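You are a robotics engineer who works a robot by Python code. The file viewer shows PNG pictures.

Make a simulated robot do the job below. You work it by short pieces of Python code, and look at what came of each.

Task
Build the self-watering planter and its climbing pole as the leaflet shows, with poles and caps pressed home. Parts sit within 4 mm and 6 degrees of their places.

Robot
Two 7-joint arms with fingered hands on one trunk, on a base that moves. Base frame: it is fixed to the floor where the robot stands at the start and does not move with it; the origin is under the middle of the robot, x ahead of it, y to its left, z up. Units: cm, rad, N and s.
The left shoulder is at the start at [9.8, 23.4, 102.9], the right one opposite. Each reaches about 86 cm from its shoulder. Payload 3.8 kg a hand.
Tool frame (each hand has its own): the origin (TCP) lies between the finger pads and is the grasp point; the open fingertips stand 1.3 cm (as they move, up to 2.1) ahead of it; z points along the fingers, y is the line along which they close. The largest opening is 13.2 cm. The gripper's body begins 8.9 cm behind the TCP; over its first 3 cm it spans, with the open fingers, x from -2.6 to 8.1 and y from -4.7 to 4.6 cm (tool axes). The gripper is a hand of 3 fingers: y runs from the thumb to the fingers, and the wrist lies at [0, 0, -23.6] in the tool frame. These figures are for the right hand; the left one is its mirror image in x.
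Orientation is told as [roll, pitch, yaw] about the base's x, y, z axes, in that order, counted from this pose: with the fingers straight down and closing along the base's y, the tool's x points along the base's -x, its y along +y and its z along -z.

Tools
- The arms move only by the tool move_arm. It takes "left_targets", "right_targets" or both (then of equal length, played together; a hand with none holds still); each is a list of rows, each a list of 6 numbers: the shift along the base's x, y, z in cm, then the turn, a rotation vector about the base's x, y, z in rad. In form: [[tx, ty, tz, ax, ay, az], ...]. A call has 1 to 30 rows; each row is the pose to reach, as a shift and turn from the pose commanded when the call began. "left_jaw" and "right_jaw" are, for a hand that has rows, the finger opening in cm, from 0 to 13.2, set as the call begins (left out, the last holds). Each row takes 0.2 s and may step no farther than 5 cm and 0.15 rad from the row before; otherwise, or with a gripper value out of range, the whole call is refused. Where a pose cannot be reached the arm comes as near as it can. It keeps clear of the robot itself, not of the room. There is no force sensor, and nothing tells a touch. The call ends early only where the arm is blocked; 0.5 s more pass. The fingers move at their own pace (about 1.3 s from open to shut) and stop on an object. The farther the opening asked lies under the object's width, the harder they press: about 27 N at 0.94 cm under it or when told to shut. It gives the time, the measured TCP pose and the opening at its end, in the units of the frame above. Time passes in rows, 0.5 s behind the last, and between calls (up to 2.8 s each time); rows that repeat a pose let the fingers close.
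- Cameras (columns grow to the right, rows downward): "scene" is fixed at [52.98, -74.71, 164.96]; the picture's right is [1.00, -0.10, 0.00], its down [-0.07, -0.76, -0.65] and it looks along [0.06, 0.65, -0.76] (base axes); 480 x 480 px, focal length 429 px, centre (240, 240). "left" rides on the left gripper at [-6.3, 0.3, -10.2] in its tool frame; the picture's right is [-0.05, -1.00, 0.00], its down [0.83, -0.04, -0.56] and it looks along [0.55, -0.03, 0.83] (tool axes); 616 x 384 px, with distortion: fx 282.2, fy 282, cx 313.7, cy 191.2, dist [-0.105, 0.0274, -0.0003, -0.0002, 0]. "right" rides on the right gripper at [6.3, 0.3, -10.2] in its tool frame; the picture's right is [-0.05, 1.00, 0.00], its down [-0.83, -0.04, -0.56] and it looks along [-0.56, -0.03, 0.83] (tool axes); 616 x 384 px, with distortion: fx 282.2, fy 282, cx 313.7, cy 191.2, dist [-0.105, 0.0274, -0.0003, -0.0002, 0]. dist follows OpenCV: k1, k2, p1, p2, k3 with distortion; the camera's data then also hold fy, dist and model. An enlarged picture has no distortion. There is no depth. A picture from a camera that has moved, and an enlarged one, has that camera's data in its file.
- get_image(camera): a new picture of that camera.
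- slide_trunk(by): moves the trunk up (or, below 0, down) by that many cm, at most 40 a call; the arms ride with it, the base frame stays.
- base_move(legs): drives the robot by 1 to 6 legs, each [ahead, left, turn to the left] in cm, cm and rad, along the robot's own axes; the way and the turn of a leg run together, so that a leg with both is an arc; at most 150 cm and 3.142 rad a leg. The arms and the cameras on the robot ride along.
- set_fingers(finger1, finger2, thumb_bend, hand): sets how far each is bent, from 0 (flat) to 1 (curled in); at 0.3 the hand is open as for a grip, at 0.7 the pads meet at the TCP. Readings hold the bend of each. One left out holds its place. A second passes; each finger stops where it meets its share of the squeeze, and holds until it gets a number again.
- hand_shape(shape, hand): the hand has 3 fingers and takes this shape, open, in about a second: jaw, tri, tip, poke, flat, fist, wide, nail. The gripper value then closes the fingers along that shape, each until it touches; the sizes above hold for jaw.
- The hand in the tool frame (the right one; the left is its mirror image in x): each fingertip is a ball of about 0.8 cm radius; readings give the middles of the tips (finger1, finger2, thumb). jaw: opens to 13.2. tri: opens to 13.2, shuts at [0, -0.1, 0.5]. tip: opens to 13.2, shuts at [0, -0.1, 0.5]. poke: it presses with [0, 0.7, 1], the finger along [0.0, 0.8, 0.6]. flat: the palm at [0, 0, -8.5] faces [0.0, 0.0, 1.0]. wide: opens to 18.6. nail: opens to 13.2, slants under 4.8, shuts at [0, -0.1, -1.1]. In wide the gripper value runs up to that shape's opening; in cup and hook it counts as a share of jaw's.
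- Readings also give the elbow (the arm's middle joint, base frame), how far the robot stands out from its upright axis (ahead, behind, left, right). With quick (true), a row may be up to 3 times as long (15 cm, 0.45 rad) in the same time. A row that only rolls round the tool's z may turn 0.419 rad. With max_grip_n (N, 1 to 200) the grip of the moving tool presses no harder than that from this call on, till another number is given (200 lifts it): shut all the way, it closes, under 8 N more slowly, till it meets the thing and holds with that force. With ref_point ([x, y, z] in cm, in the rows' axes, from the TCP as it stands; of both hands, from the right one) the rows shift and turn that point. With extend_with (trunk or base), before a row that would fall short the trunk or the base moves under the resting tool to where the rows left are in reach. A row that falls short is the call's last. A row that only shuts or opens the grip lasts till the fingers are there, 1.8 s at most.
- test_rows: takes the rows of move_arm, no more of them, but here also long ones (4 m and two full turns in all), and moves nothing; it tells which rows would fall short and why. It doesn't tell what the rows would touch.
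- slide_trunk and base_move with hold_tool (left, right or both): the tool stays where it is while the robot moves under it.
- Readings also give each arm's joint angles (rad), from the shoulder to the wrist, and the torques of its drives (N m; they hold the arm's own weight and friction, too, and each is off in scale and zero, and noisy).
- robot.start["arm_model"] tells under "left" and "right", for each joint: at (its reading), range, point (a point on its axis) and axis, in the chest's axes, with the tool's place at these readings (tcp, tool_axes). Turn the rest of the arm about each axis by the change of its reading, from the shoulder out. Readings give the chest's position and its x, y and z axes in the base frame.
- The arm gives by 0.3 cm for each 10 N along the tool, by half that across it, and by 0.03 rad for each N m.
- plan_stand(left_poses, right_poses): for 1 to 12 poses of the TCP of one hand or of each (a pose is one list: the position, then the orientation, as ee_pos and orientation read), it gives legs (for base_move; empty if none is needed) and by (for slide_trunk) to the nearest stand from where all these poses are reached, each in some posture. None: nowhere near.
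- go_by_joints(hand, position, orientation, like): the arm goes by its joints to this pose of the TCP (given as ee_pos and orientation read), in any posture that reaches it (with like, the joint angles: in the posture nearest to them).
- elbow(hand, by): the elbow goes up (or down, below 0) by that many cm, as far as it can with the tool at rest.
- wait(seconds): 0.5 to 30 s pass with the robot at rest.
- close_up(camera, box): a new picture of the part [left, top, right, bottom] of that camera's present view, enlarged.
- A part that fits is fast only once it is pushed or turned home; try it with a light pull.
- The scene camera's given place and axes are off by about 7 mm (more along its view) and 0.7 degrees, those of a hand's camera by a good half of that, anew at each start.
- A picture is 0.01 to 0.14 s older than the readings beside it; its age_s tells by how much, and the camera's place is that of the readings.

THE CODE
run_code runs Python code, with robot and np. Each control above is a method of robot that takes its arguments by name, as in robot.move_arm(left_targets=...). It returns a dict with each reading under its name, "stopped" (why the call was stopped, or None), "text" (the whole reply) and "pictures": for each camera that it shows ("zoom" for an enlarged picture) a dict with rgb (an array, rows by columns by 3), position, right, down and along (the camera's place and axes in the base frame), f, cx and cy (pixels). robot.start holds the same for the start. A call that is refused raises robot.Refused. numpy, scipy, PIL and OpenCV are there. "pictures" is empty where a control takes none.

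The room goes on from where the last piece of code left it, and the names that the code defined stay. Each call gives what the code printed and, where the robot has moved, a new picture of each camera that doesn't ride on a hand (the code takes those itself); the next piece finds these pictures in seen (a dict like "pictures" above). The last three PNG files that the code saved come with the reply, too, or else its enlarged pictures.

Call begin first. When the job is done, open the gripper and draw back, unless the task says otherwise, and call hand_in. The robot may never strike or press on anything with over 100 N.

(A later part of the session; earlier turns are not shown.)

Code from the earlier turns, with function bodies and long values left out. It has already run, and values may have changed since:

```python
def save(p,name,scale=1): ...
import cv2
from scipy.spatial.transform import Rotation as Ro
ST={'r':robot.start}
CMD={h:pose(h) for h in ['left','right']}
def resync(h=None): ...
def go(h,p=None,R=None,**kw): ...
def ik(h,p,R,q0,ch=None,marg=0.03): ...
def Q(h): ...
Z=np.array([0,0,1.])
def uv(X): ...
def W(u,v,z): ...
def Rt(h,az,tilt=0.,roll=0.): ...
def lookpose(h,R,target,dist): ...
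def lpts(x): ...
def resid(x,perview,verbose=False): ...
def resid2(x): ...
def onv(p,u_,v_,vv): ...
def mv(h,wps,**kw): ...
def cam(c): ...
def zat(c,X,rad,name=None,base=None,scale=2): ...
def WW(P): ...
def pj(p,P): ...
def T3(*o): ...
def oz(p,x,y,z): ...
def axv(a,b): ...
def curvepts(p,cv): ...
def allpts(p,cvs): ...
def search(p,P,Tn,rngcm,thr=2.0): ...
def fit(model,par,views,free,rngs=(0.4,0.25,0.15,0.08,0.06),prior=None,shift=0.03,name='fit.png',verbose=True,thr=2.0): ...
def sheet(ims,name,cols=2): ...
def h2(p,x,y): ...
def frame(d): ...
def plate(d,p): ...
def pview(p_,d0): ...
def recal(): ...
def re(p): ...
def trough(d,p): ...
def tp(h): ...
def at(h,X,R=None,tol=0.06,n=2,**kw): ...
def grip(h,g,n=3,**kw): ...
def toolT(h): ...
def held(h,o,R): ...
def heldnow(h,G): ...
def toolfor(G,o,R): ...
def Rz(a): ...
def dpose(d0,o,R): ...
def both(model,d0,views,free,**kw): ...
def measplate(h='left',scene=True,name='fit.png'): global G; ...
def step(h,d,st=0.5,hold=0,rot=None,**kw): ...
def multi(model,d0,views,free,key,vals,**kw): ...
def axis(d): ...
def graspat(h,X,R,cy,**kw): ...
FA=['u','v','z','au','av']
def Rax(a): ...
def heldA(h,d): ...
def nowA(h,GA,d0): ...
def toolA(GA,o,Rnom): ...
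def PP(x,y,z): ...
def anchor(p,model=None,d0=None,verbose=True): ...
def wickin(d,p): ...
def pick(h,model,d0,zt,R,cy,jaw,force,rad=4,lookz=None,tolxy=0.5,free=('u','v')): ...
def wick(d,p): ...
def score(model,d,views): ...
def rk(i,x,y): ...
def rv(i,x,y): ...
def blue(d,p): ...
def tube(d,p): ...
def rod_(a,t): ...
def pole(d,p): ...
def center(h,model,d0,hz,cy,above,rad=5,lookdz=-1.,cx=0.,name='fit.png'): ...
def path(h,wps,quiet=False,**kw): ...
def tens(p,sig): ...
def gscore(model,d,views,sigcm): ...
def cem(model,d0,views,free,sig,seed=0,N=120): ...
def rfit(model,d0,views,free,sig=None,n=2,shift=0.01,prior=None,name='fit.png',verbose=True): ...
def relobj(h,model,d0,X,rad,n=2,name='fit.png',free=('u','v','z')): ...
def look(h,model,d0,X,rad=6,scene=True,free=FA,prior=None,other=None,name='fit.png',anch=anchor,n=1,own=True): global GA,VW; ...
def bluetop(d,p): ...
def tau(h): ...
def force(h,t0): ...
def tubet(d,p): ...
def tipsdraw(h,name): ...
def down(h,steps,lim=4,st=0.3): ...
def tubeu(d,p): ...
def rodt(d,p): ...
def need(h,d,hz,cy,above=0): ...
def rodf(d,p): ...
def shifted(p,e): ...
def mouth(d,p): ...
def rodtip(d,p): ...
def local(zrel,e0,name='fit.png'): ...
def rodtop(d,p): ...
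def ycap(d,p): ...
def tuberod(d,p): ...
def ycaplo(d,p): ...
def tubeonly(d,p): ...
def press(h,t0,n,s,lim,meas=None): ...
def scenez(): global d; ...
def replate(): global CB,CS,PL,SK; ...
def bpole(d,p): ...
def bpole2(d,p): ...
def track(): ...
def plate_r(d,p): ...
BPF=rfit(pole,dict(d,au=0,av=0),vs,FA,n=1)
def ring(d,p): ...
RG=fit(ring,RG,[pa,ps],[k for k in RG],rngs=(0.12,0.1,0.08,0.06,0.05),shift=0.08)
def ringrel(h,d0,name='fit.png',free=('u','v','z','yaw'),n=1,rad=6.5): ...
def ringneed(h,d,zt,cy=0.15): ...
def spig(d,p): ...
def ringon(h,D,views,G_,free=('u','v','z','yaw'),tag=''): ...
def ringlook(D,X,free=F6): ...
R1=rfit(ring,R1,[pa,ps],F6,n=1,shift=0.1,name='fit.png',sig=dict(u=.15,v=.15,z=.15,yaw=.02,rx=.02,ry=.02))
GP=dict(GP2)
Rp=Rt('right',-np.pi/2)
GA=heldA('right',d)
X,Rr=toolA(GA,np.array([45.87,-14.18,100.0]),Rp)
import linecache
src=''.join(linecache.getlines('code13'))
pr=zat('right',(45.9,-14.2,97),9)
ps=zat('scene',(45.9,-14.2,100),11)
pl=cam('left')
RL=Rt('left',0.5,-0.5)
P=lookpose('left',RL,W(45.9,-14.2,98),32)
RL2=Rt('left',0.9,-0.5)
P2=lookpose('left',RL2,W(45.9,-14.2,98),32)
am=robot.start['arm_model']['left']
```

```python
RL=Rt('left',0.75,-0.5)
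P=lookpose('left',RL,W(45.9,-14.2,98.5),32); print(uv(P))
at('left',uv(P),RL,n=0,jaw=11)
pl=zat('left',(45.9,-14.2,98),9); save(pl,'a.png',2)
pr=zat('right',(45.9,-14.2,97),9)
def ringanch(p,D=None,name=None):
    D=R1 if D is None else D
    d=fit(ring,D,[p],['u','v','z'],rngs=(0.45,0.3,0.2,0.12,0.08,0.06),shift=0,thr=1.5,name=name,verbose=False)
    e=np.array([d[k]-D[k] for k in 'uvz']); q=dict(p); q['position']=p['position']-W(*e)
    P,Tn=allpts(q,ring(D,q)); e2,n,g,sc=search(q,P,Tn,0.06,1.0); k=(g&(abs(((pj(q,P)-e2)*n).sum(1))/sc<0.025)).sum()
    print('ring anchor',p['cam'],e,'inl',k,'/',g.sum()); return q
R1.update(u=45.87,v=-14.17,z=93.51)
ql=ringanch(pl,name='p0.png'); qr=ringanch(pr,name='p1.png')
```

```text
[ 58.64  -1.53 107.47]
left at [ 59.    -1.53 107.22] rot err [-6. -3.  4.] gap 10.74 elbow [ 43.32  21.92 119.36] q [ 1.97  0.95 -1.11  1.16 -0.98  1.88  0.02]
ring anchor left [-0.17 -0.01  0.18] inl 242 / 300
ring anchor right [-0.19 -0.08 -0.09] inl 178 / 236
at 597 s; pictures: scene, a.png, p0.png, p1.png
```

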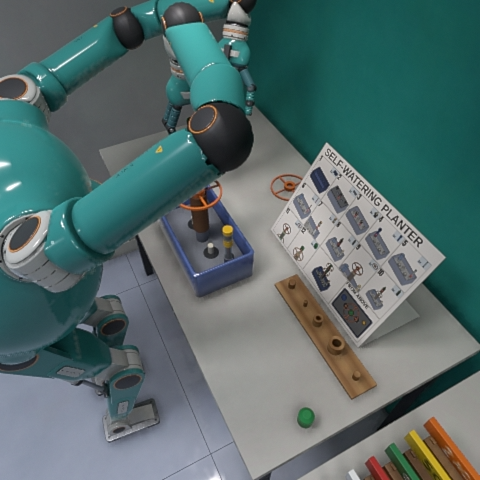

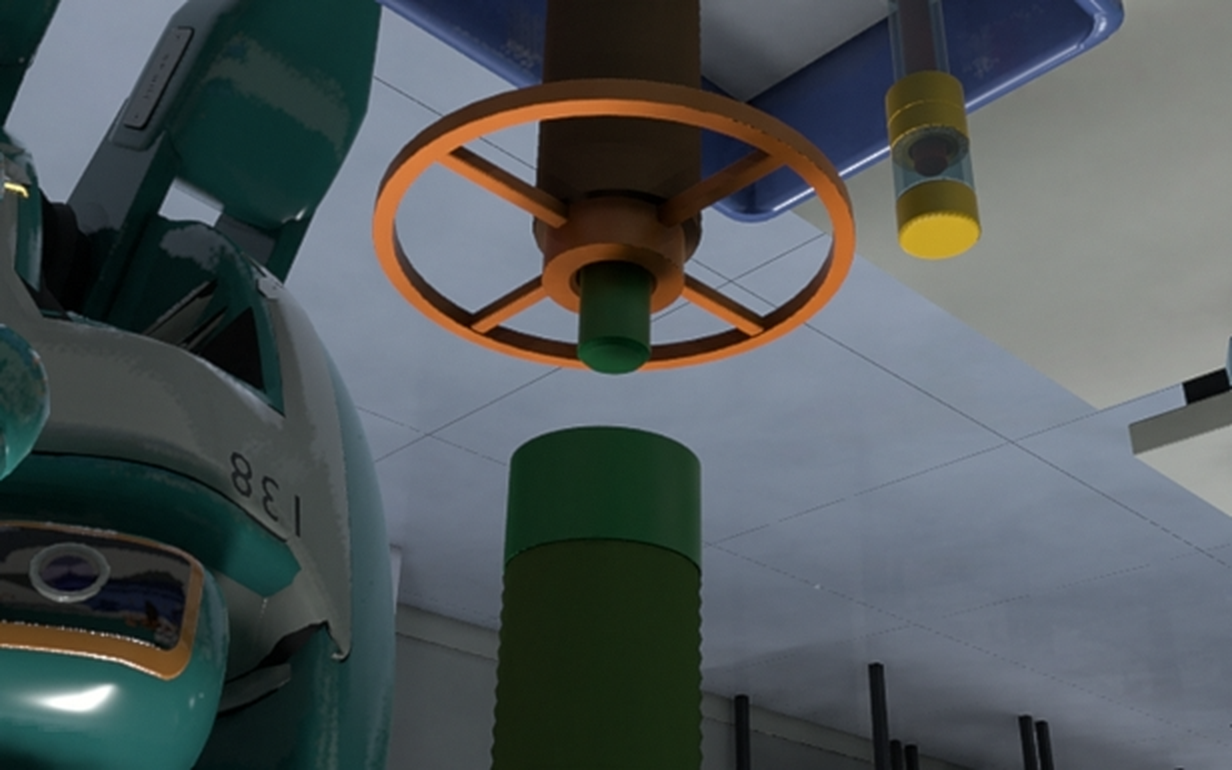

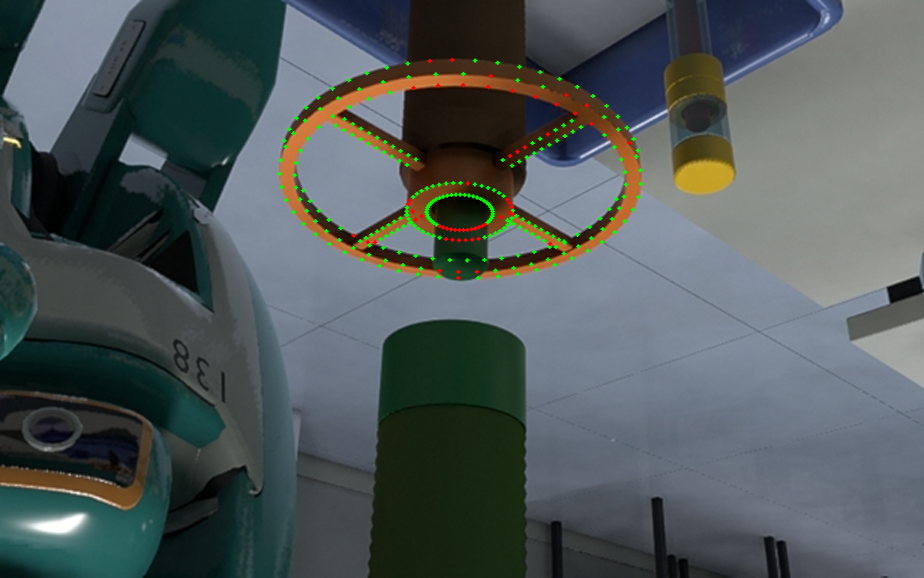

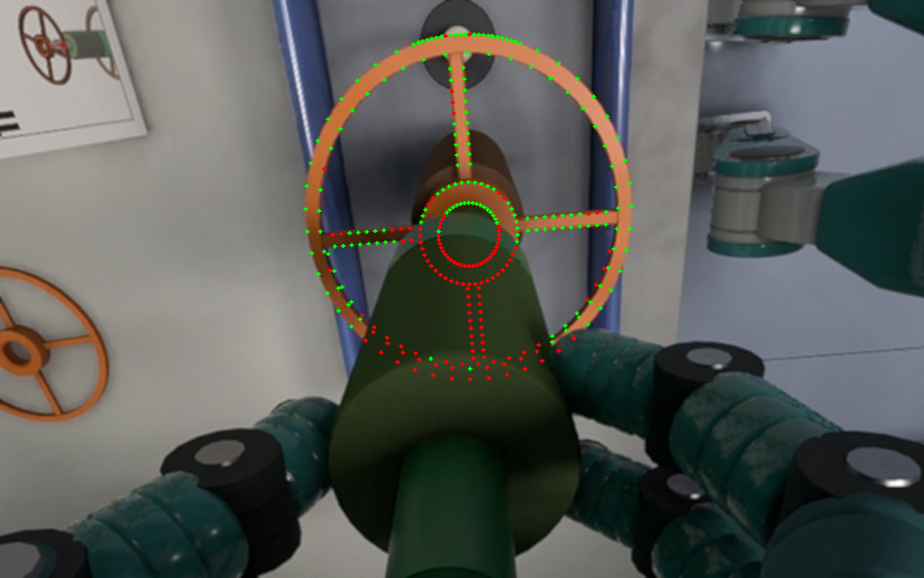

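```python
sp=fit(spig,BPF,[ql],['u','v','z'],rngs=(0.2,0.12,0.08,0.06),shift=0,thr=1.0,prior=dict(u=.06,v=.06,z=.06),name='p0.png')
def gplook(d0,zc=98):
    global GA
    d=look('right',pole,d0,(45.9,-14.2,zc),rad=9,scene=False,other='left',anch=ringanch,n=2)
    return d
d=gplook(GP)
print(GA)
```

```text
{'u': 45.848, 'v': -14.316, 'z': 80.998}
   ['left 70/160 [0. 0.]']
ring anchor right [-0.19 -0.09 -0.1 ] inl 171 / 231
ring anchor left [-0.17 -0.01  0.18] inl 239 / 298
scores [188, 188, 185]
{'u': 46.183, 'v': -13.788, 'z': 100.139, 'au': 0.001, 'av': 0.005}
   ['right 146/216 [-0. -0.]', 'left 52/216 [-0.  0.]']
(array([0.2 , 0.23, 9.66]), array([-0.01,  0.01, -1.  ]))
at 597 s; pictures: p0.png, fit.png
```

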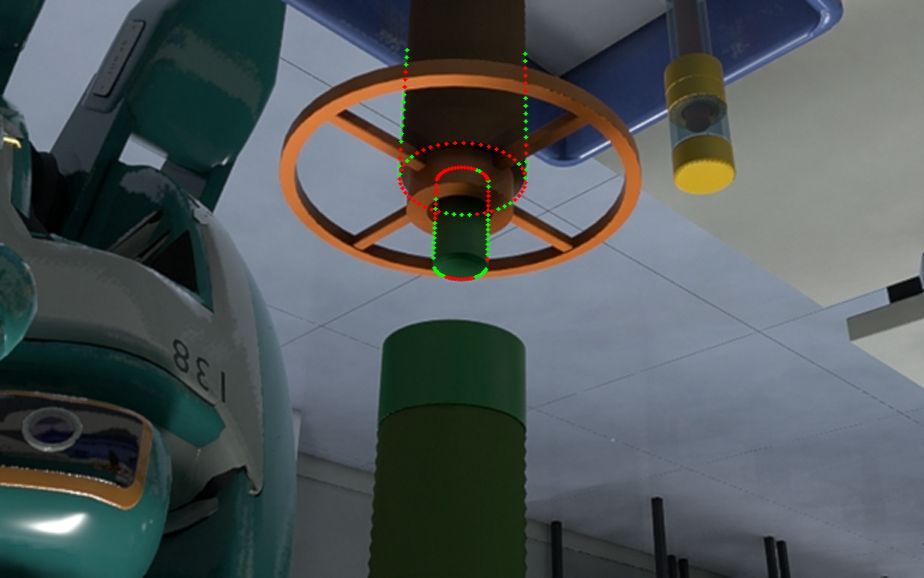

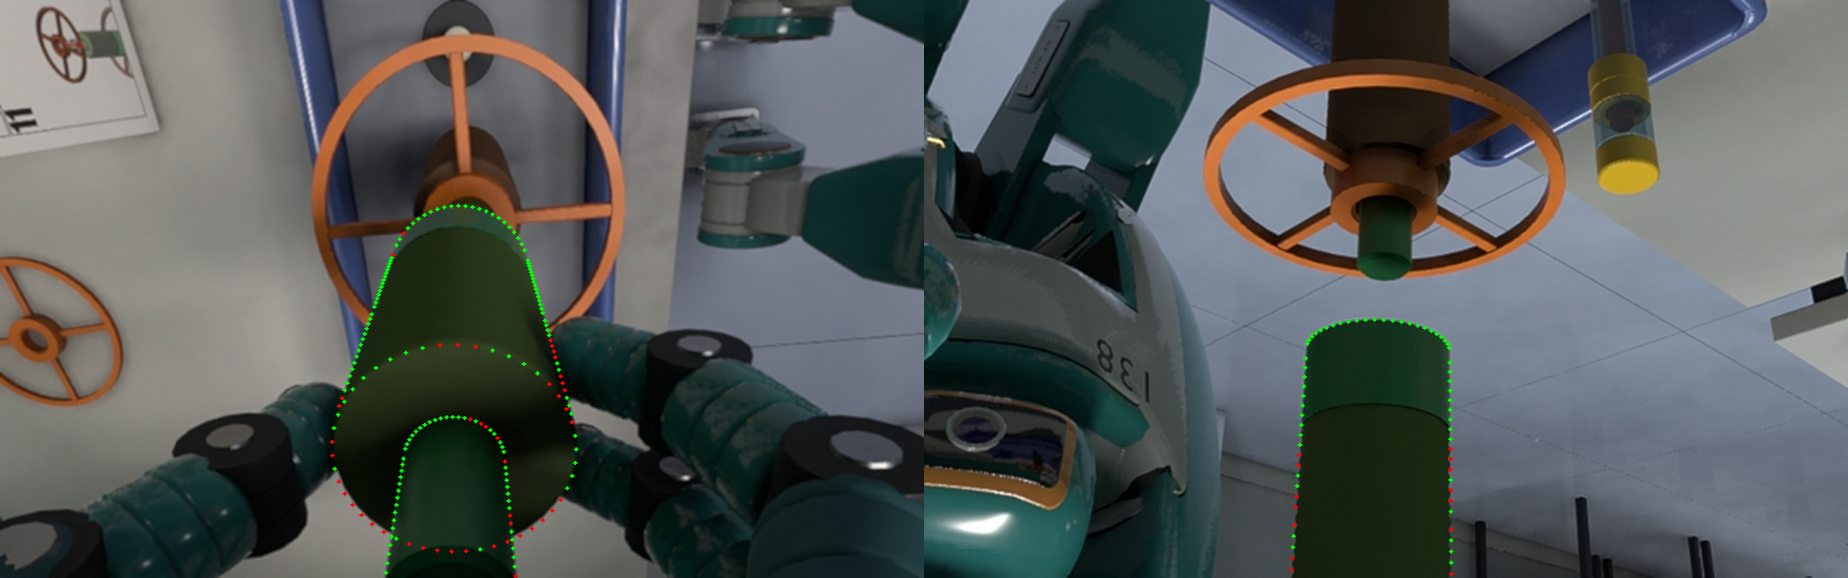

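```python
TG=np.array([45.89,-14.22,96.95])
step('right',(TG[0]-d['u'],TG[1]-d['v'],-2.55),st=0.5)
d=gplook(GP); print('need',TG-[d['u'],d['v'],d['z']])
```

```text
right tcp [ 46.06 -14.36 107.  ] lag [ 0.26  0.07 -0.21] rot [ 1.  2. -1.] gap 3.64 tau [13.58, 3.17, 6.45, -3.37, 0.07, 0.05, 0.03]
ring anchor right [-0.12 -0.04 -0.01] inl 124 / 194
ring anchor left [-0.2  -0.01 -0.25] inl 107 / 229
scores [186, 185, 173]
{'u': 45.965, 'v': -14.456, 'z': 97.427, 'au': -0.001, 'av': 0.002}
   ['right 146/216 [0. 0.]', 'left 50/216 [ 0. -0.]']
need [-0.07  0.24 -0.48]
at 599 s; pictures: scene, fit.png
```

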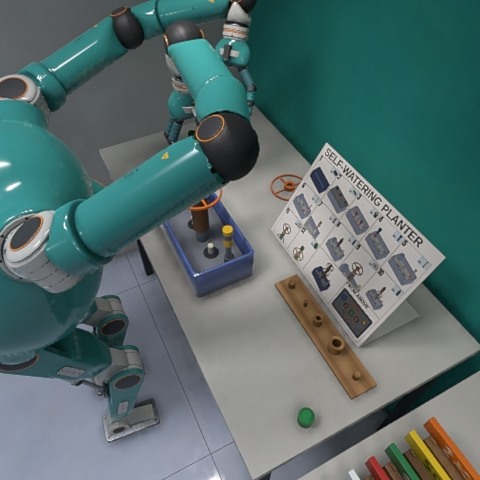

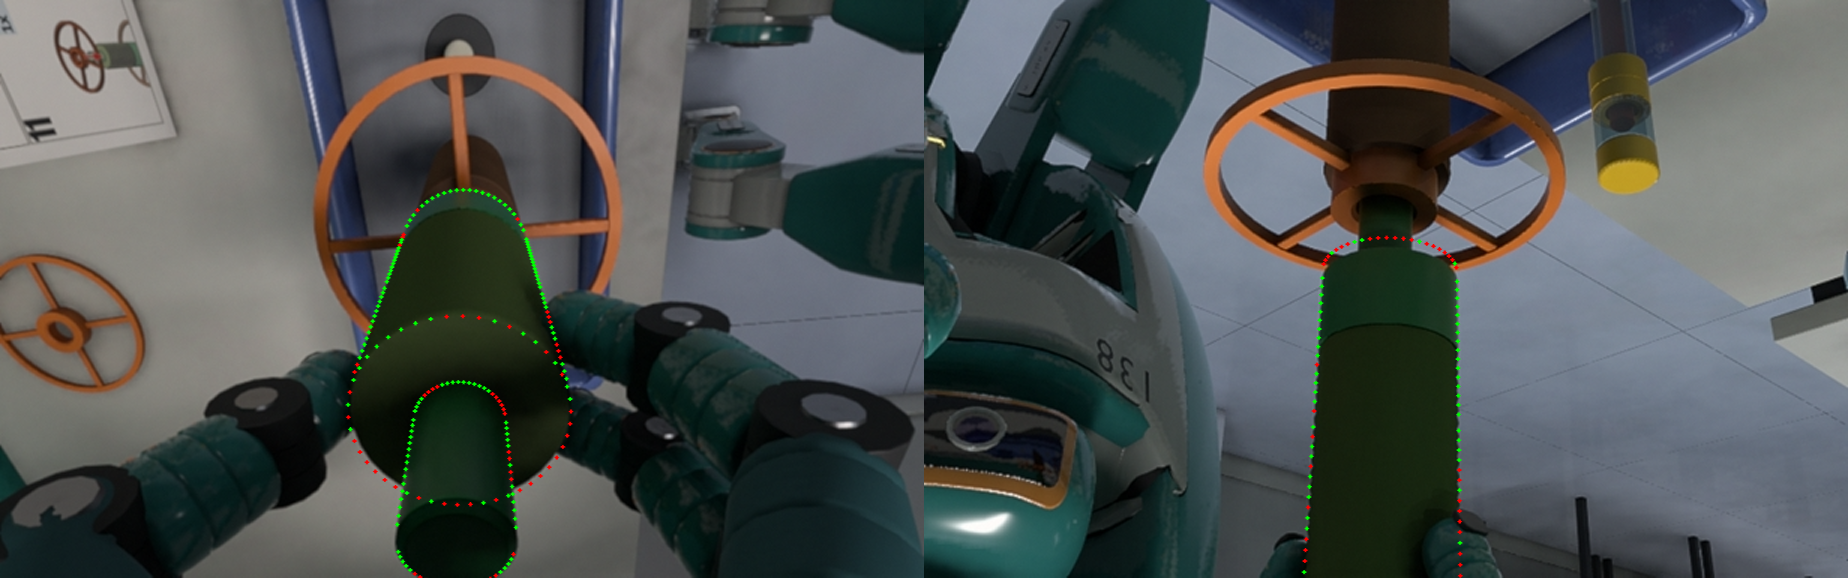

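```python
LPOS=ql['position'].copy()
def ringanch2(p):
    if p['cam']=='left':
        q=dict(p); q['position']=LPOS.copy()
        P,Tn=allpts(q,ring(R1,q)); e2,n,g,sc=search(q,P,Tn,0.06,1.0); k=(g&(abs(((pj(q,P)-e2)*n).sum(1))/sc<0.025)).sum(); print('left fixed inl',k,'/',g.sum()); return q
    return ringanch(p)
def gplook(d0,zc=98):
    d=look('right',pole,d0,(45.9,-14.2,zc),rad=9,scene=False,other='left',anch=ringanch2,n=2)
    print('need',TG-[d['u'],d['v'],d['z']]); return d
d=gplook(GP)
```

```text
ring anchor right [-0.12 -0.04 -0.01] inl 130 / 196
left fixed inl 229 / 286
scores [198, 198, 198]
{'u': 45.954, 'v': -14.448, 'z': 97.372, 'au': 0.001, 'av': 0.004}
   ['right 154/216 [-0.  0.]', 'left 62/216 [ 0. -0.]']
need [-0.06  0.23 -0.42]
at 599 s; pictures: fit.png
```

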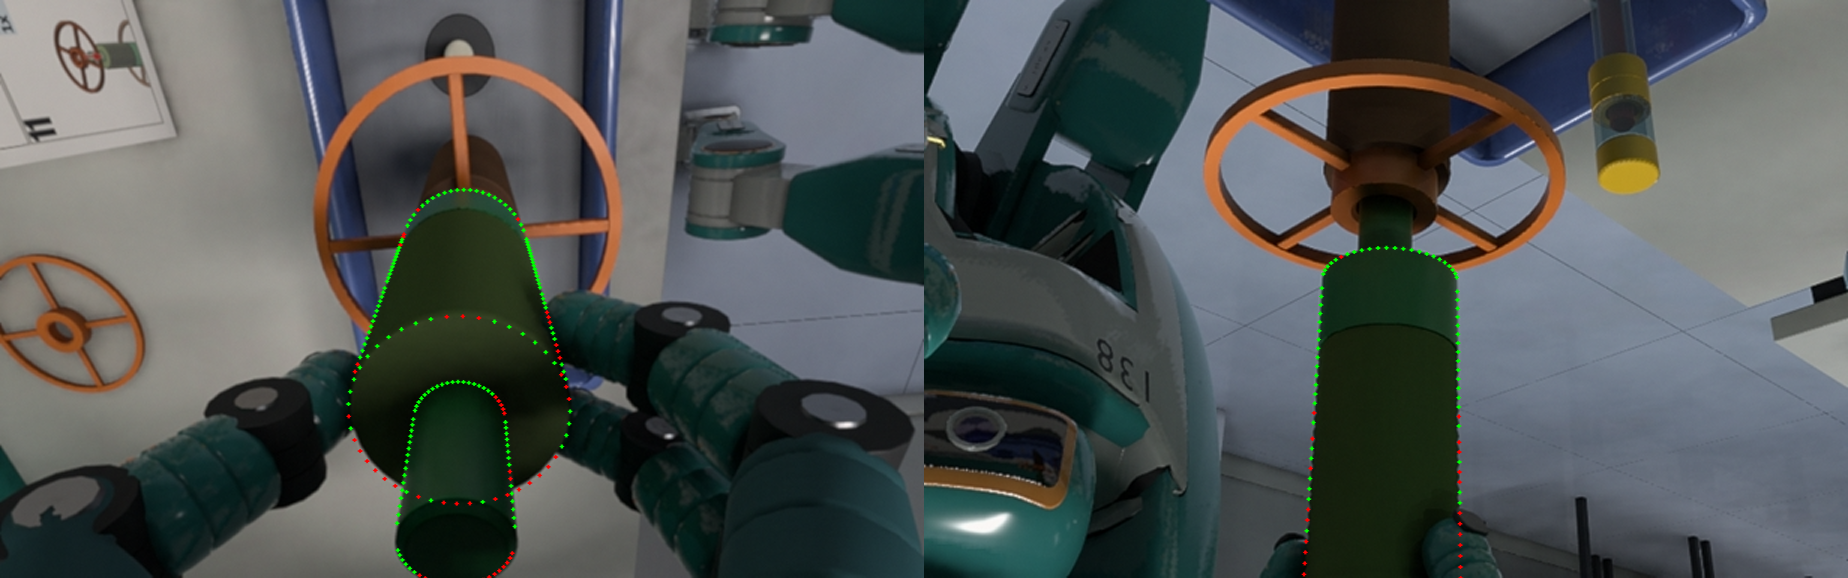

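```python
for i in range(3):
    e=TG[:2]-[d['u'],d['v']]
    if np.hypot(*e)<0.07: break
    step('right',(e[0],e[1],0),st=0.3)
    d=gplook(GP)
```

```text
right tcp [ 46.04 -14.12 107.03] lag [ 0.3   0.08 -0.18] rot [ 1.  2. -1.] gap 3.64 tau [13.28, 4.12, 5.78, -3.31, 0.01, 0.16, -0.02]
ring anchor right [-0.19 -0.15 -0.14] inl 149 / 215
left fixed inl 228 / 286
scores [194, 193, 193]
{'u': 45.896, 'v': -14.234, 'z': 97.449, 'au': 0.001, 'av': 0.003}
   ['right 146/216 [0. 0.]', 'left 52/216 [ 0. -0.]']
need [-0.01  0.01 -0.5 ]
at 601 s; pictures: scene, fit.png
```

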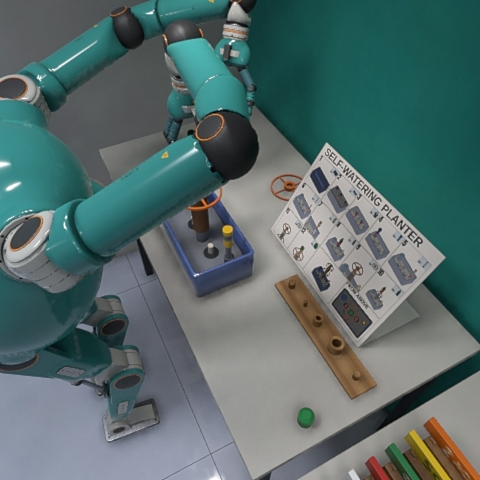

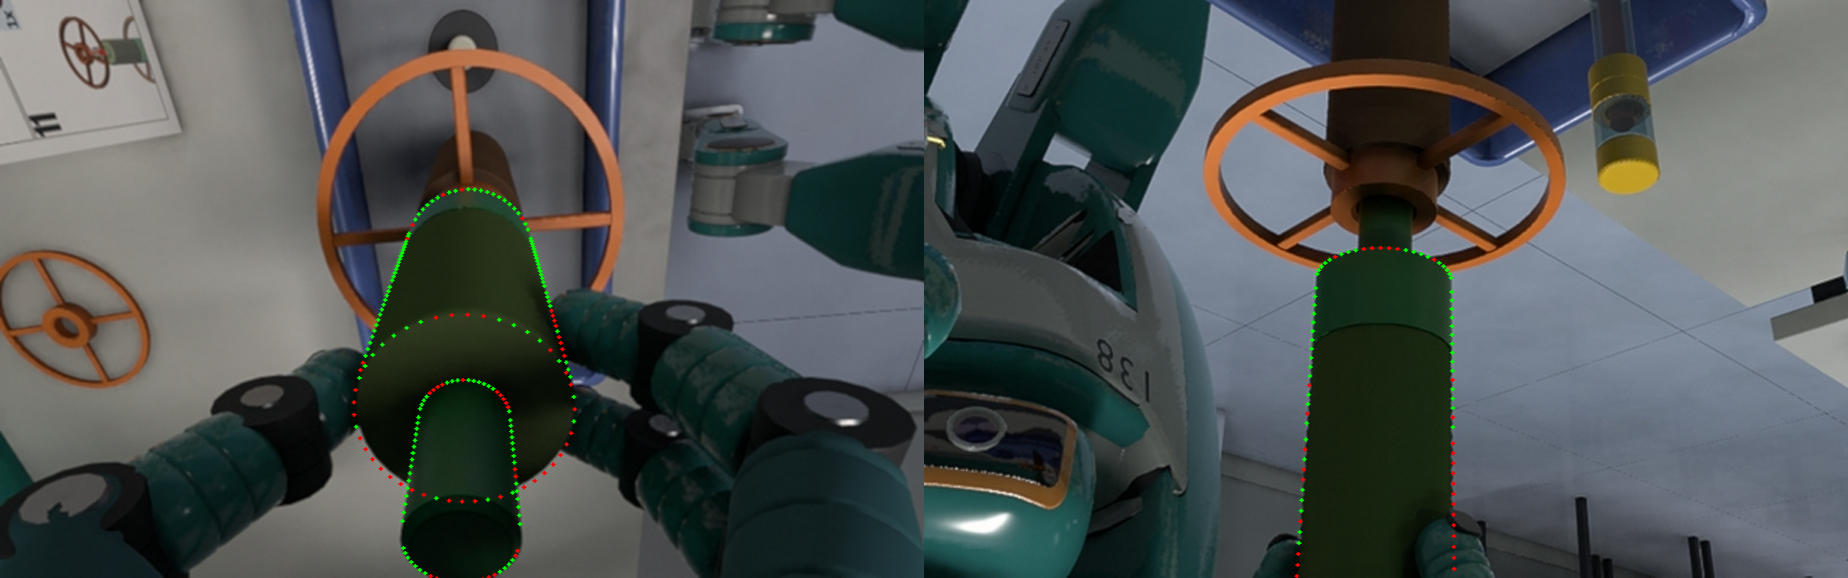

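```python
tot,t0=down('right',[0.3,0.25,0.25,0.25,0.25,0.3,0.3,0.3,0.2,0.2,0.2],lim=4)
d=gplook(GP,97)
```

```text
down 0.30 tcp [ 45.91 -14.12 106.72] F [ 0.2 -0.3 -0. ] gap 3.64
down 0.55 tcp [ 45.88 -14.08 106.4 ] F [ 0.4 -0.4  0.2] gap 3.64
down 0.80 tcp [ 45.97 -14.22 106.09] F [ 1.1 -0.3 -0.7] gap 3.58
down 1.05 tcp [ 45.98 -14.1  105.85] F [ 0.5 -0.6  0.3] gap 3.59
down 1.30 tcp [ 46.   -14.1  105.64] F [ 0.1 -0.5 -0.7] gap 3.59
down 1.60 tcp [ 46.07 -14.19 105.45] F [ 0.4 -0.6 -0.8] gap 3.59
down 1.90 tcp [ 45.93 -14.06 105.26] F [ 0.7 -0.6 -0.8] gap 3.59
down 2.20 tcp [ 46.03 -14.15 104.93] F [ 0.7 -0.4  0.3] gap 3.59
down 2.40 tcp [ 45.9  -14.31 104.7 ] F [ 1.  -0.3  0.3] gap 3.59
down 2.60 tcp [ 46.   -14.13 104.48] F [ 0.5 -0.4  0.3] gap 3.59
down 2.80 tcp [ 46.   -14.13 104.48] F [ 0.5 -1.   3.8] gap 3.59
ring anchor right [-0.13 -0.12  0.04] inl 144 / 196
left fixed inl 159 / 206
scores [228, 227, 208]
{'u': 45.928, 'v': -14.214, 'z': 94.925, 'au': -0.0, 'av': 0.002}
   ['right 165/216 [0.01 0.  ]', 'left 82/216 [ 0.01 -0.  ]']
need [-0.04 -0.01  2.03]
at 614 s; pictures: scene, fit.png
```

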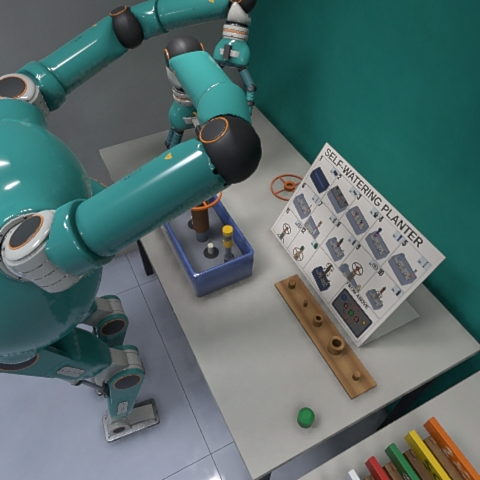

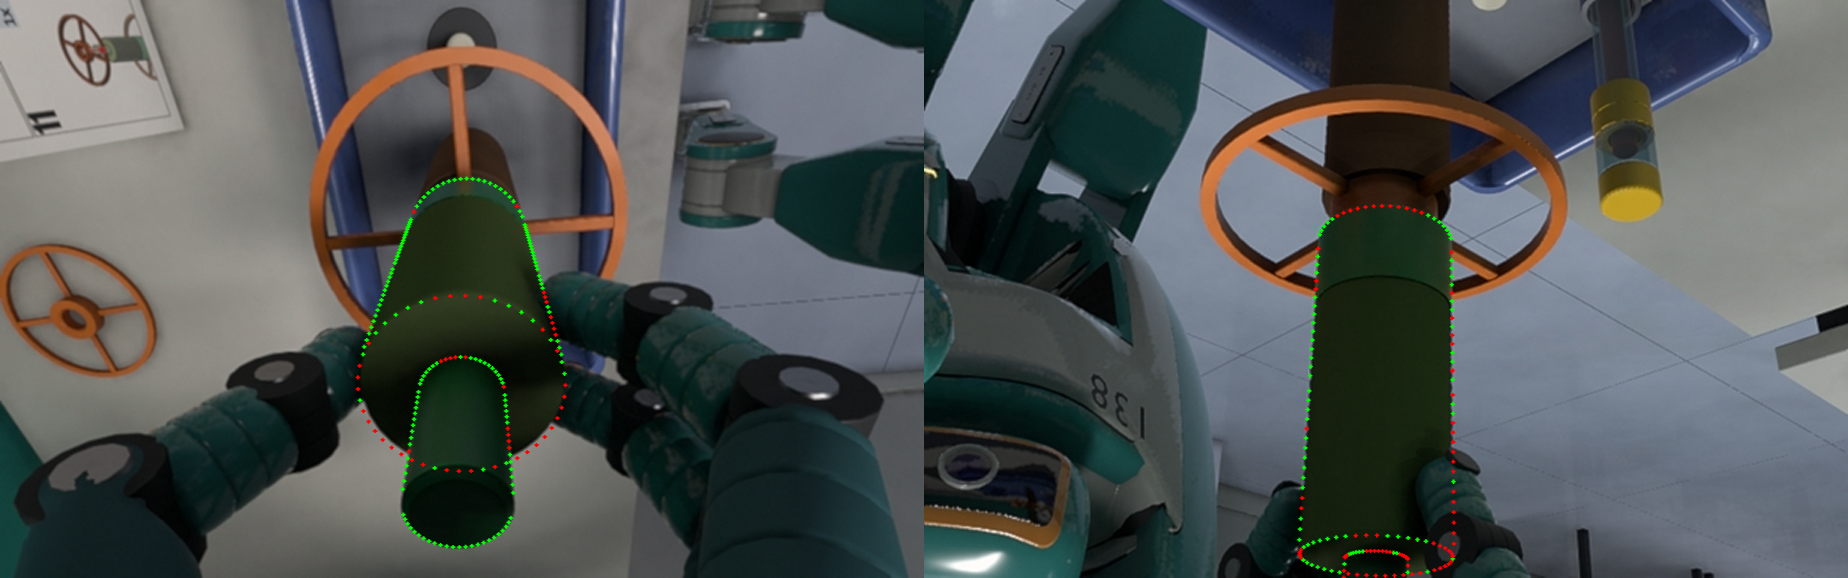

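```python
BL=cam('left')
def side(name=None):
    p=zat('left',(45.9,-14.2,96),5,base=BL); q=dict(p); q['position']=LPOS.copy()
    if name: save(q,name,2)
    return q
S0=side('a.png')
def shiftimg(a,b,X,half=(45,25)):
    """subpixel shift (cm, right/down) of the patch round X from view a to view b"""
    m=pj(a,np.array([X]))[0]; x,y=int(m[0]),int(m[1]); g=lambda p:cv2.GaussianBlur(cv2.cvtColor(p['rgb'],cv2.COLOR_RGB2GRAY).astype(np.float32),(0,0),1.2)
    A=g(a)[y-half[1]:y+half[1],x-half[0]:x+half[0]]; m_=22; B=g(b)[y-half[1]-m_:y+half[1]+m_,x-half[0]-m_:x+half[0]+m_]
    r=cv2.matchTemplate(B,A,cv2.TM_CCOEFF_NORMED); j,i=np.unravel_index(r.argmax(),r.shape)
    sub=lambda l,c,h:0.5*(l-h)/(l-2*c+h)
    dx=i-m_+(sub(r[j,i-1],r[j,i],r[j,i+1]) if 0<i<2*m_ else 0); dy=j-m_+(sub(r[j-1,i],r[j,i],r[j+1,i]) if 0<j<2*m_ else 0)
    sc=a['f']/((W(*X)-a['position'])@a['along']); return np.round([dx/sc,dy/sc,r.max()],3)
XB=(45.9+1.6,-14.2+1.5,97.4); XR=(45.9+1.3,-14.2+1.2,93.7)
def meas():
    s=side(); return 'band',shiftimg(S0,s,XB,(95,30)),'hub',shiftimg(S0,s,XR,(95,22))
press('right',t0,8,0.2,23,meas)
S1=side('b.png')
```

```text
press 0.20 tcp [ 46.   -14.13 104.46] F [ 0.5 -1.1  7.2] gap 3.6 ('band', array([ 0.01, -0.01,  1.  ]), 'hub', array([ 0.01, -0.01,  1.  ]))
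press 0.40 tcp [ 46.   -14.12 104.44] F [ 0.4 -1.6 11.2] gap 3.6 ('band', array([ 0.01, -0.01,  1.  ]), 'hub', array([ 0.01, -0.02,  1.  ]))
press 0.60 tcp [ 45.97 -14.14 104.41] F [ 0.5 -2.6 15. ] gap 3.6 ('band', array([ 0.01, -0.02,  1.  ]), 'hub', array([ 0.02, -0.03,  1.  ]))
press 0.80 tcp [ 45.97 -14.13 104.39] F [ 0.6 -2.8 18.8] gap 3.61 ('band', array([ 0.02, -0.04,  1.  ]), 'hub', array([ 0.02, -0.04,  1.  ]))
press 1.00 tcp [ 45.98 -14.12 104.37] F [ 0.8 -3.6 23.6] gap 3.61 ('band', array([ 0.02, -0.05,  1.  ]), 'hub', array([ 0.03, -0.06,  1.  ]))
at 620 s; pictures: scene, a.png, b.png
```

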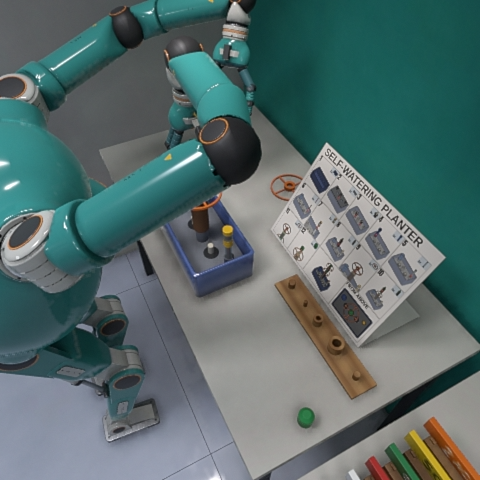

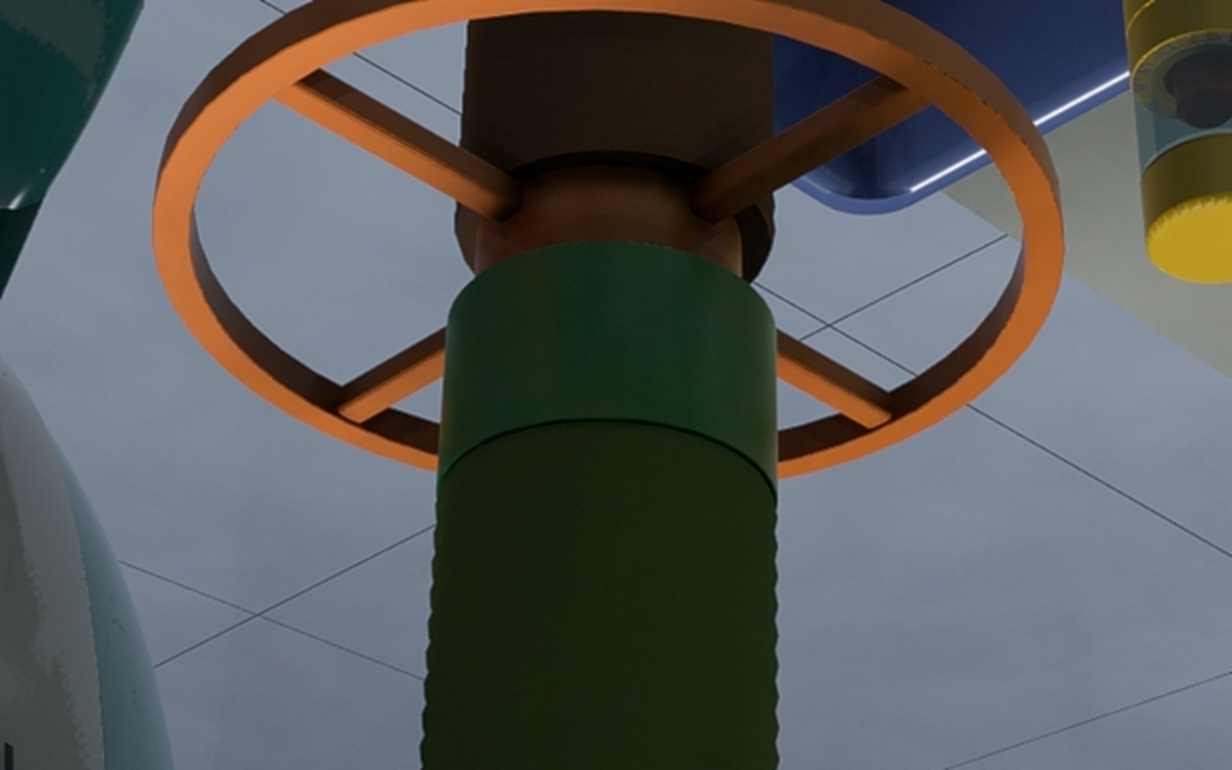

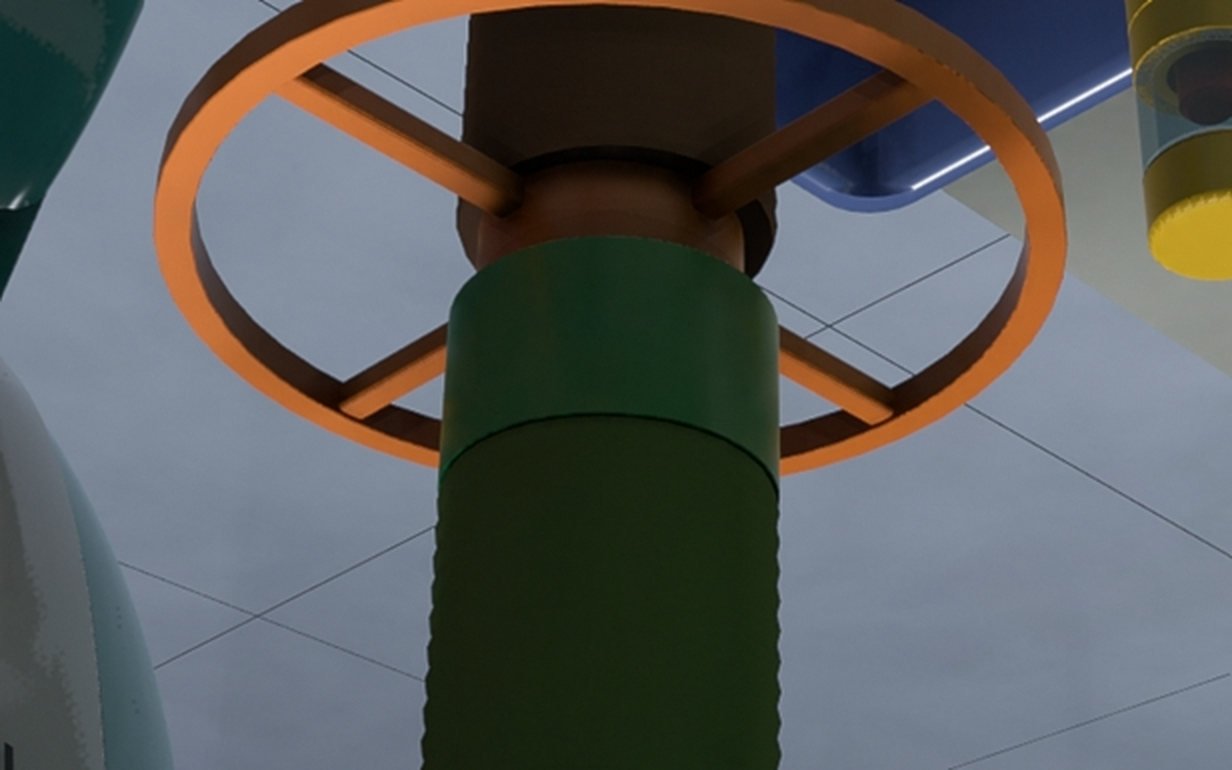

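```python
XP=(45.9+1.6,-14.2+1.5,92.6)
for s in (0.6,0.55,0.2,0.15,0.15):
    go('right',CMD['right'][0]+s*Z,step=0.2,quiet=True); print('up',s,tp('right'),force('right',t0),meas())
S2=side('b.png')
```

```text
up 0.6 [ 45.99 -14.15 104.43] [ 0.2 -2.  11.7] ('band', array([ 0.01, -0.05,  1.  ]), 'hub', array([ 0.01, -0.06,  1.  ]))
up 0.55 [ 45.93 -14.04 104.52] [ 0.5 -0.9  3.3] ('band', array([-0.01, -0.03,  1.  ]), 'hub', array([-0.01, -0.04,  1.  ]))
up 0.2 [ 45.94 -14.19 104.59] [ 0.8 -1.4 -1.4] ('band', array([-0.06,  0.01,  0.99]), 'hub', array([-0.06,  0.01,  1.  ]))
up 0.15 [ 45.82 -14.26 104.66] [ 0.6 -0.7 -4. ] ('band', array([-0.1 ,  0.1 ,  0.99]), 'hub', array([-0.1 ,  0.14,  0.99]))
up 0.15 [ 45.83 -14.19 104.69] [ 0.1 -0.5 -3.4] ('band', array([-0.09,  0.18,  0.98]), 'hub', array([-0.09,  0.23,  0.99]))
at 626 s; pictures: scene, b.png
```

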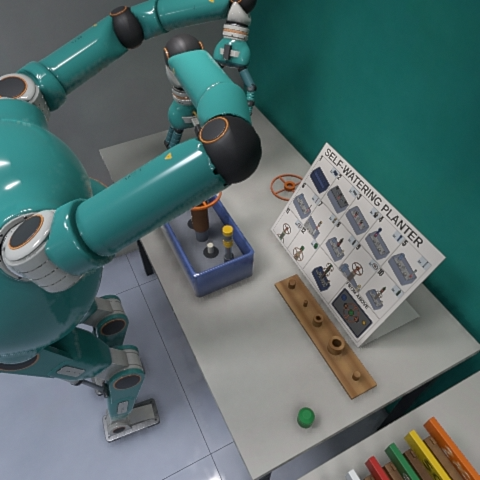

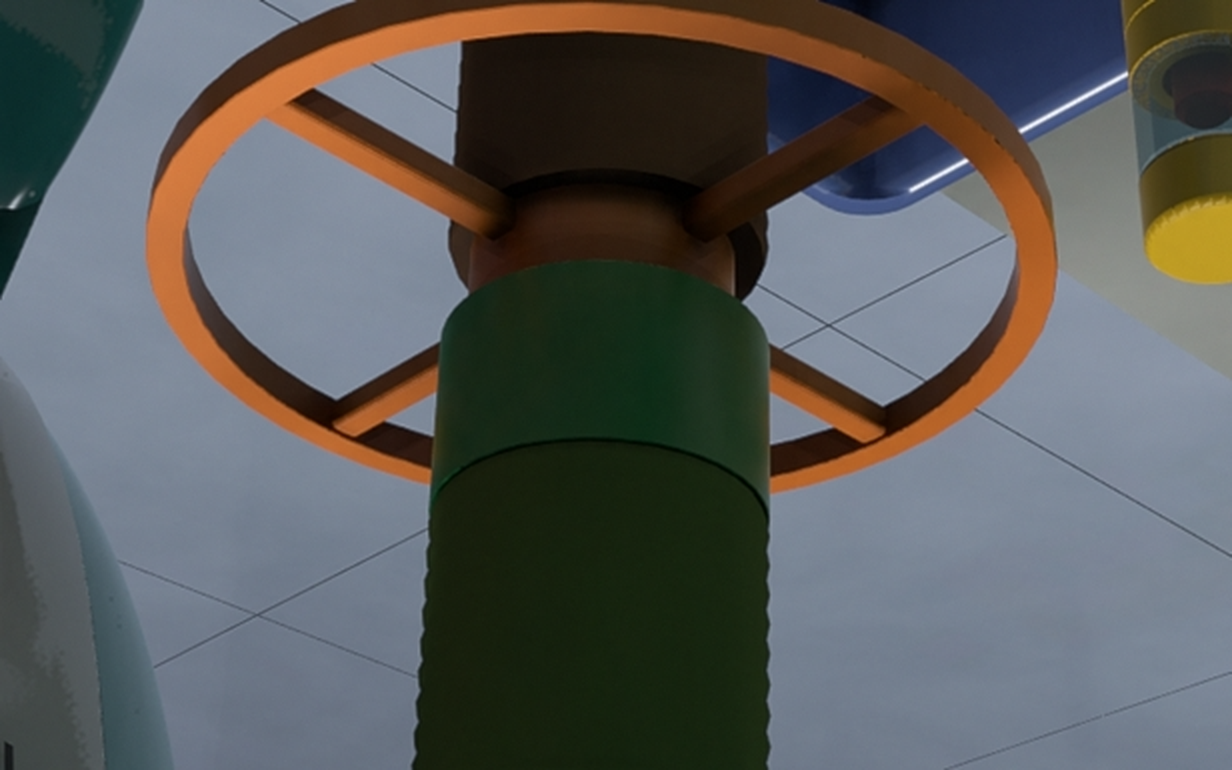

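```python
press('right',t0,5,0.2,8,meas)
go('right',CMD['right'][0]+0.35*Z,step=0.2,quiet=True); print(force('right',t0),meas())
grip('right',6.2,n=8)
print(meas())
step('right',(0,0,2),st=0.5); step('right',(0,0,5.5),st=1.0)
print(meas())
pl=zat('left',(45.9,-14.2,100),13); q=dict(pl); q['position']=LPOS.copy()
pr=zat('right',(45.9,-14.2,100),10); qr=ringanch(pr)
GPF=rfit(pole,dict(GP,u=45.9,v=-14.2,z=94.9,au=0,av=0),[q,qr],FA,n=1,shift=0,sig=dict(u=.1,v=.1,z=.1,au=.01,av=.01))
```

```text
press 0.20 tcp [ 45.93 -14.28 104.59] F [ 0.6 -0.4 -3.2] gap 3.58 ('band', array([-0.05,  0.05,  0.99]), 'hub', array([-0.04,  0.07,  1.  ]))
press 0.40 tcp [ 46.04 -14.22 104.42] F [ 0.6 -0.3 -0.3] gap 3.58 ('band', array([-0.03,  0.02,  1.  ]), 'hub', array([-0.04,  0.02,  1.  ]))
press 0.60 tcp [ 46.04 -14.21 104.39] F [ 0.3 -0.6  4.3] gap 3.58 ('band', array([-0.03,  0.01,  1.  ]), 'hub', array([-0.03,  0.01,  1.  ]))
press 0.80 tcp [ 46.05 -14.19 104.37] F [ 0.4 -1.9  8.7] gap 3.58 ('band', array([-0.03, -0.01,  1.  ]), 'hub', array([-0.03, -0.01,  1.  ]))
[-0.  -1.4  2.2] ('band', array([-0.03, -0.02,  1.  ]), 'hub', array([-0.03, -0.02,  1.  ]))
gap 6.12 tips [[1.22, 3.75, 0.48], [-1.18, 3.77, 0.47], [-0.07, -4.02, 0.35]] tcp [ 46.01 -14.15 104.31] 
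('band', array([-0.03, -0.  ,  1.  ]), 'hub', array([-0.03,  0.  ,  1.  ]))
right tcp [ 45.94 -14.09 106.49] lag [ 0.21  0.12 -0.12] rot [ 0.  2. -1.] gap 6.12 tau [13.29, 3.07, 5.91, -2.91, 0.02, 0.02, 0.03]
right tcp [ 45.82 -14.2  111.79] lag [ 0.08  0.01 -0.32] rot [ 0.  3. -1.] gap 6.12 tau [12.85, 3.21, 5.82, -3.29, 0.06, 0.12, 0.04]
('band', array([-0.03,  0.  ,  1.  ]), 'hub', array([-0.03,  0.  ,  1.  ]))
ring anchor right [-0.15 -0.14 -0.12] inl 133 / 220
scores [213, 213]
{'u': 45.915, 'v': -14.155, 'z': 94.861, 'au': -0.0, 'av': -0.003}
   ['left 95/216 [-0. -0.]', 'right 127/216 [-0. -0.]']
at 639 s; pictures: scene, fit.png
```

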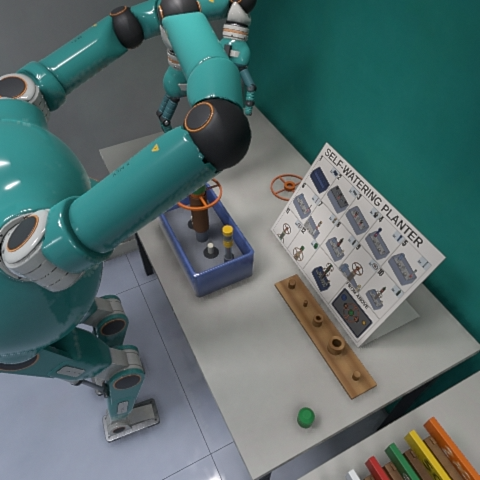

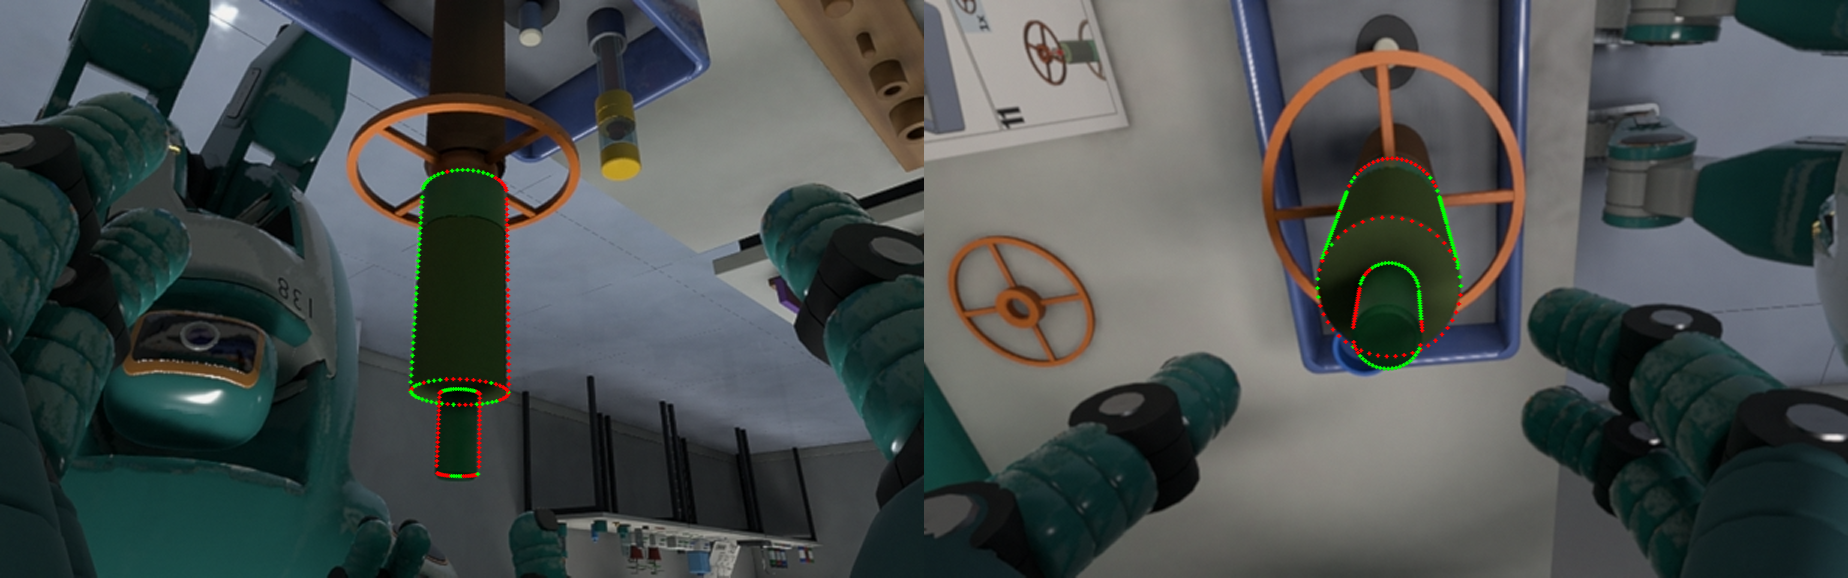

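```python
c=uv(onv(qr,(1020-924)/1.5,305/1.5,73.3)) if False else None
import inspect; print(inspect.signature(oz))
x=oz(qr,(1019-924)/1.5,302/1.5,73.36); print(x)
x=np.array(x)
step('right',(0,0,2.5),st=1.0)
at('right',(44,-45,114),Rp,n=0)
print(ST['r']['text'])
```

```text
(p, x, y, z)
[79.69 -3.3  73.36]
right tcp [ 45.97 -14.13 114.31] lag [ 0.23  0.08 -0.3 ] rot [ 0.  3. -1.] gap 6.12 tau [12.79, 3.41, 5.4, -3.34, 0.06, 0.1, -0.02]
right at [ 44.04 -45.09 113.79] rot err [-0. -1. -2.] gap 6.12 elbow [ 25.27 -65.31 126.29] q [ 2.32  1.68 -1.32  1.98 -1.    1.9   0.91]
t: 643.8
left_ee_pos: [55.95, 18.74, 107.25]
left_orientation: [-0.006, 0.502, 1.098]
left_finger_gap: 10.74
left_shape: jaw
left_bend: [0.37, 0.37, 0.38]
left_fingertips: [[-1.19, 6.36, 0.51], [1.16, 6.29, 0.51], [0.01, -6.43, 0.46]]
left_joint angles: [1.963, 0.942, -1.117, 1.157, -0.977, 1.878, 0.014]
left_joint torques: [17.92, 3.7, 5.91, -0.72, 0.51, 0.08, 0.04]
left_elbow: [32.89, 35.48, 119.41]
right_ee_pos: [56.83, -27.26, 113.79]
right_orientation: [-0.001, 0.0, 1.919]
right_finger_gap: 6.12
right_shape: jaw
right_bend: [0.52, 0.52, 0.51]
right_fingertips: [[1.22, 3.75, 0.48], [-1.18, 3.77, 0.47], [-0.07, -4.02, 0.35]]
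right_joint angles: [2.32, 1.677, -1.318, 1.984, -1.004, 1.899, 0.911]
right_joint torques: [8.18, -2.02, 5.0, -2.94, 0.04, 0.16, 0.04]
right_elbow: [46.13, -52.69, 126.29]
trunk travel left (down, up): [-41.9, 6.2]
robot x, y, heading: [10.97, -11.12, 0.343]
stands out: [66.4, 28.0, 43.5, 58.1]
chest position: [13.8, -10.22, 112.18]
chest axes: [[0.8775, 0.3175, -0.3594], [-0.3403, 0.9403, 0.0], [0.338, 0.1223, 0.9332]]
at 644 s; pictures: scene
```

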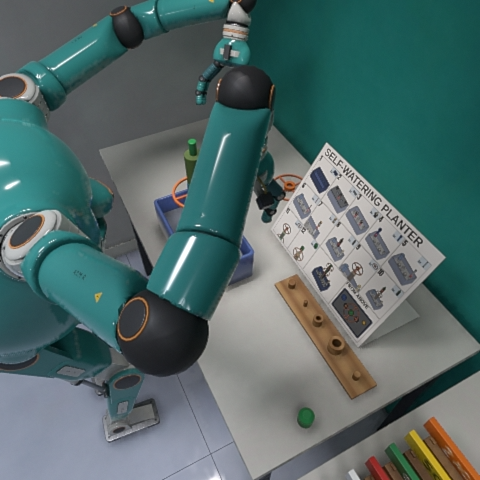

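```python
at('right',(32,-62,102),Rt('right',-1.2),n=0)
at('left',(56,20,102),Rt('left',1.5),n=0,jaw=4.8)
ps=zat('scene',(79.7,-3.3,72.5),9); pl=zat('left',(79.7,-3.3,72.5),10)
best=[]
for yw in np.arange(0,np.pi/2,0.1):
    d0=dict(RG,u=79.7,v=-3.3,z=72.0,yaw=yw,rx=0,ry=0)
    dd=fit(ring,d0,[qr],['u','v','yaw'],rngs=(0.5,0.3,0.15,0.1),shift=0,name=None,verbose=False); best.append((score(ring,dd,[qr]),dd))
best.sort(key=lambda a:-a[0]); R2=best[0][1]; print([(int(s),round(x['u'],2),round(x['v'],2),round(x['yaw'],2)) for s,x in best[:4]])
R2=rfit(ring,R2,[ps,qr],['u','v','yaw'],n=2,shift=0.2)
save(cam('left'),'a.png',2)
```

```text
right at [ 31.95 -61.98 102.53] rot err [1. 0. 6.] gap 6.13 elbow [  3.37 -67.85 119.37] q [ 2.16  2.41 -1.52  2.23 -1.23  1.77 -0.08]
left at [ 55.93  19.95 102.14] rot err [-1.  4.  5.] gap 4.86 elbow [ 31.12  35.63 120.93] q [ 1.84  1.51 -1.2   1.72 -1.32  1.71  0.59]
[(66, np.float64(79.81), np.float64(-3.24), np.float64(0.1)), (39, np.float64(79.65), np.float64(-3.24), np.float64(0.05)), (38, np.float64(79.78), np.float64(-3.24), np.float64(0.21)), (36, np.float64(79.75), np.float64(-3.25), np.float64(1.54))]
scores [135, 134, 102]
{'u': 80.155, 'v': -2.49, 'yaw': 0.1}
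   ['scene 240/320 [0.06 0.12]', 'right 159/320 [-0.06 -0.09]']
at 649 s; pictures: scene, fit.png, a.png
```

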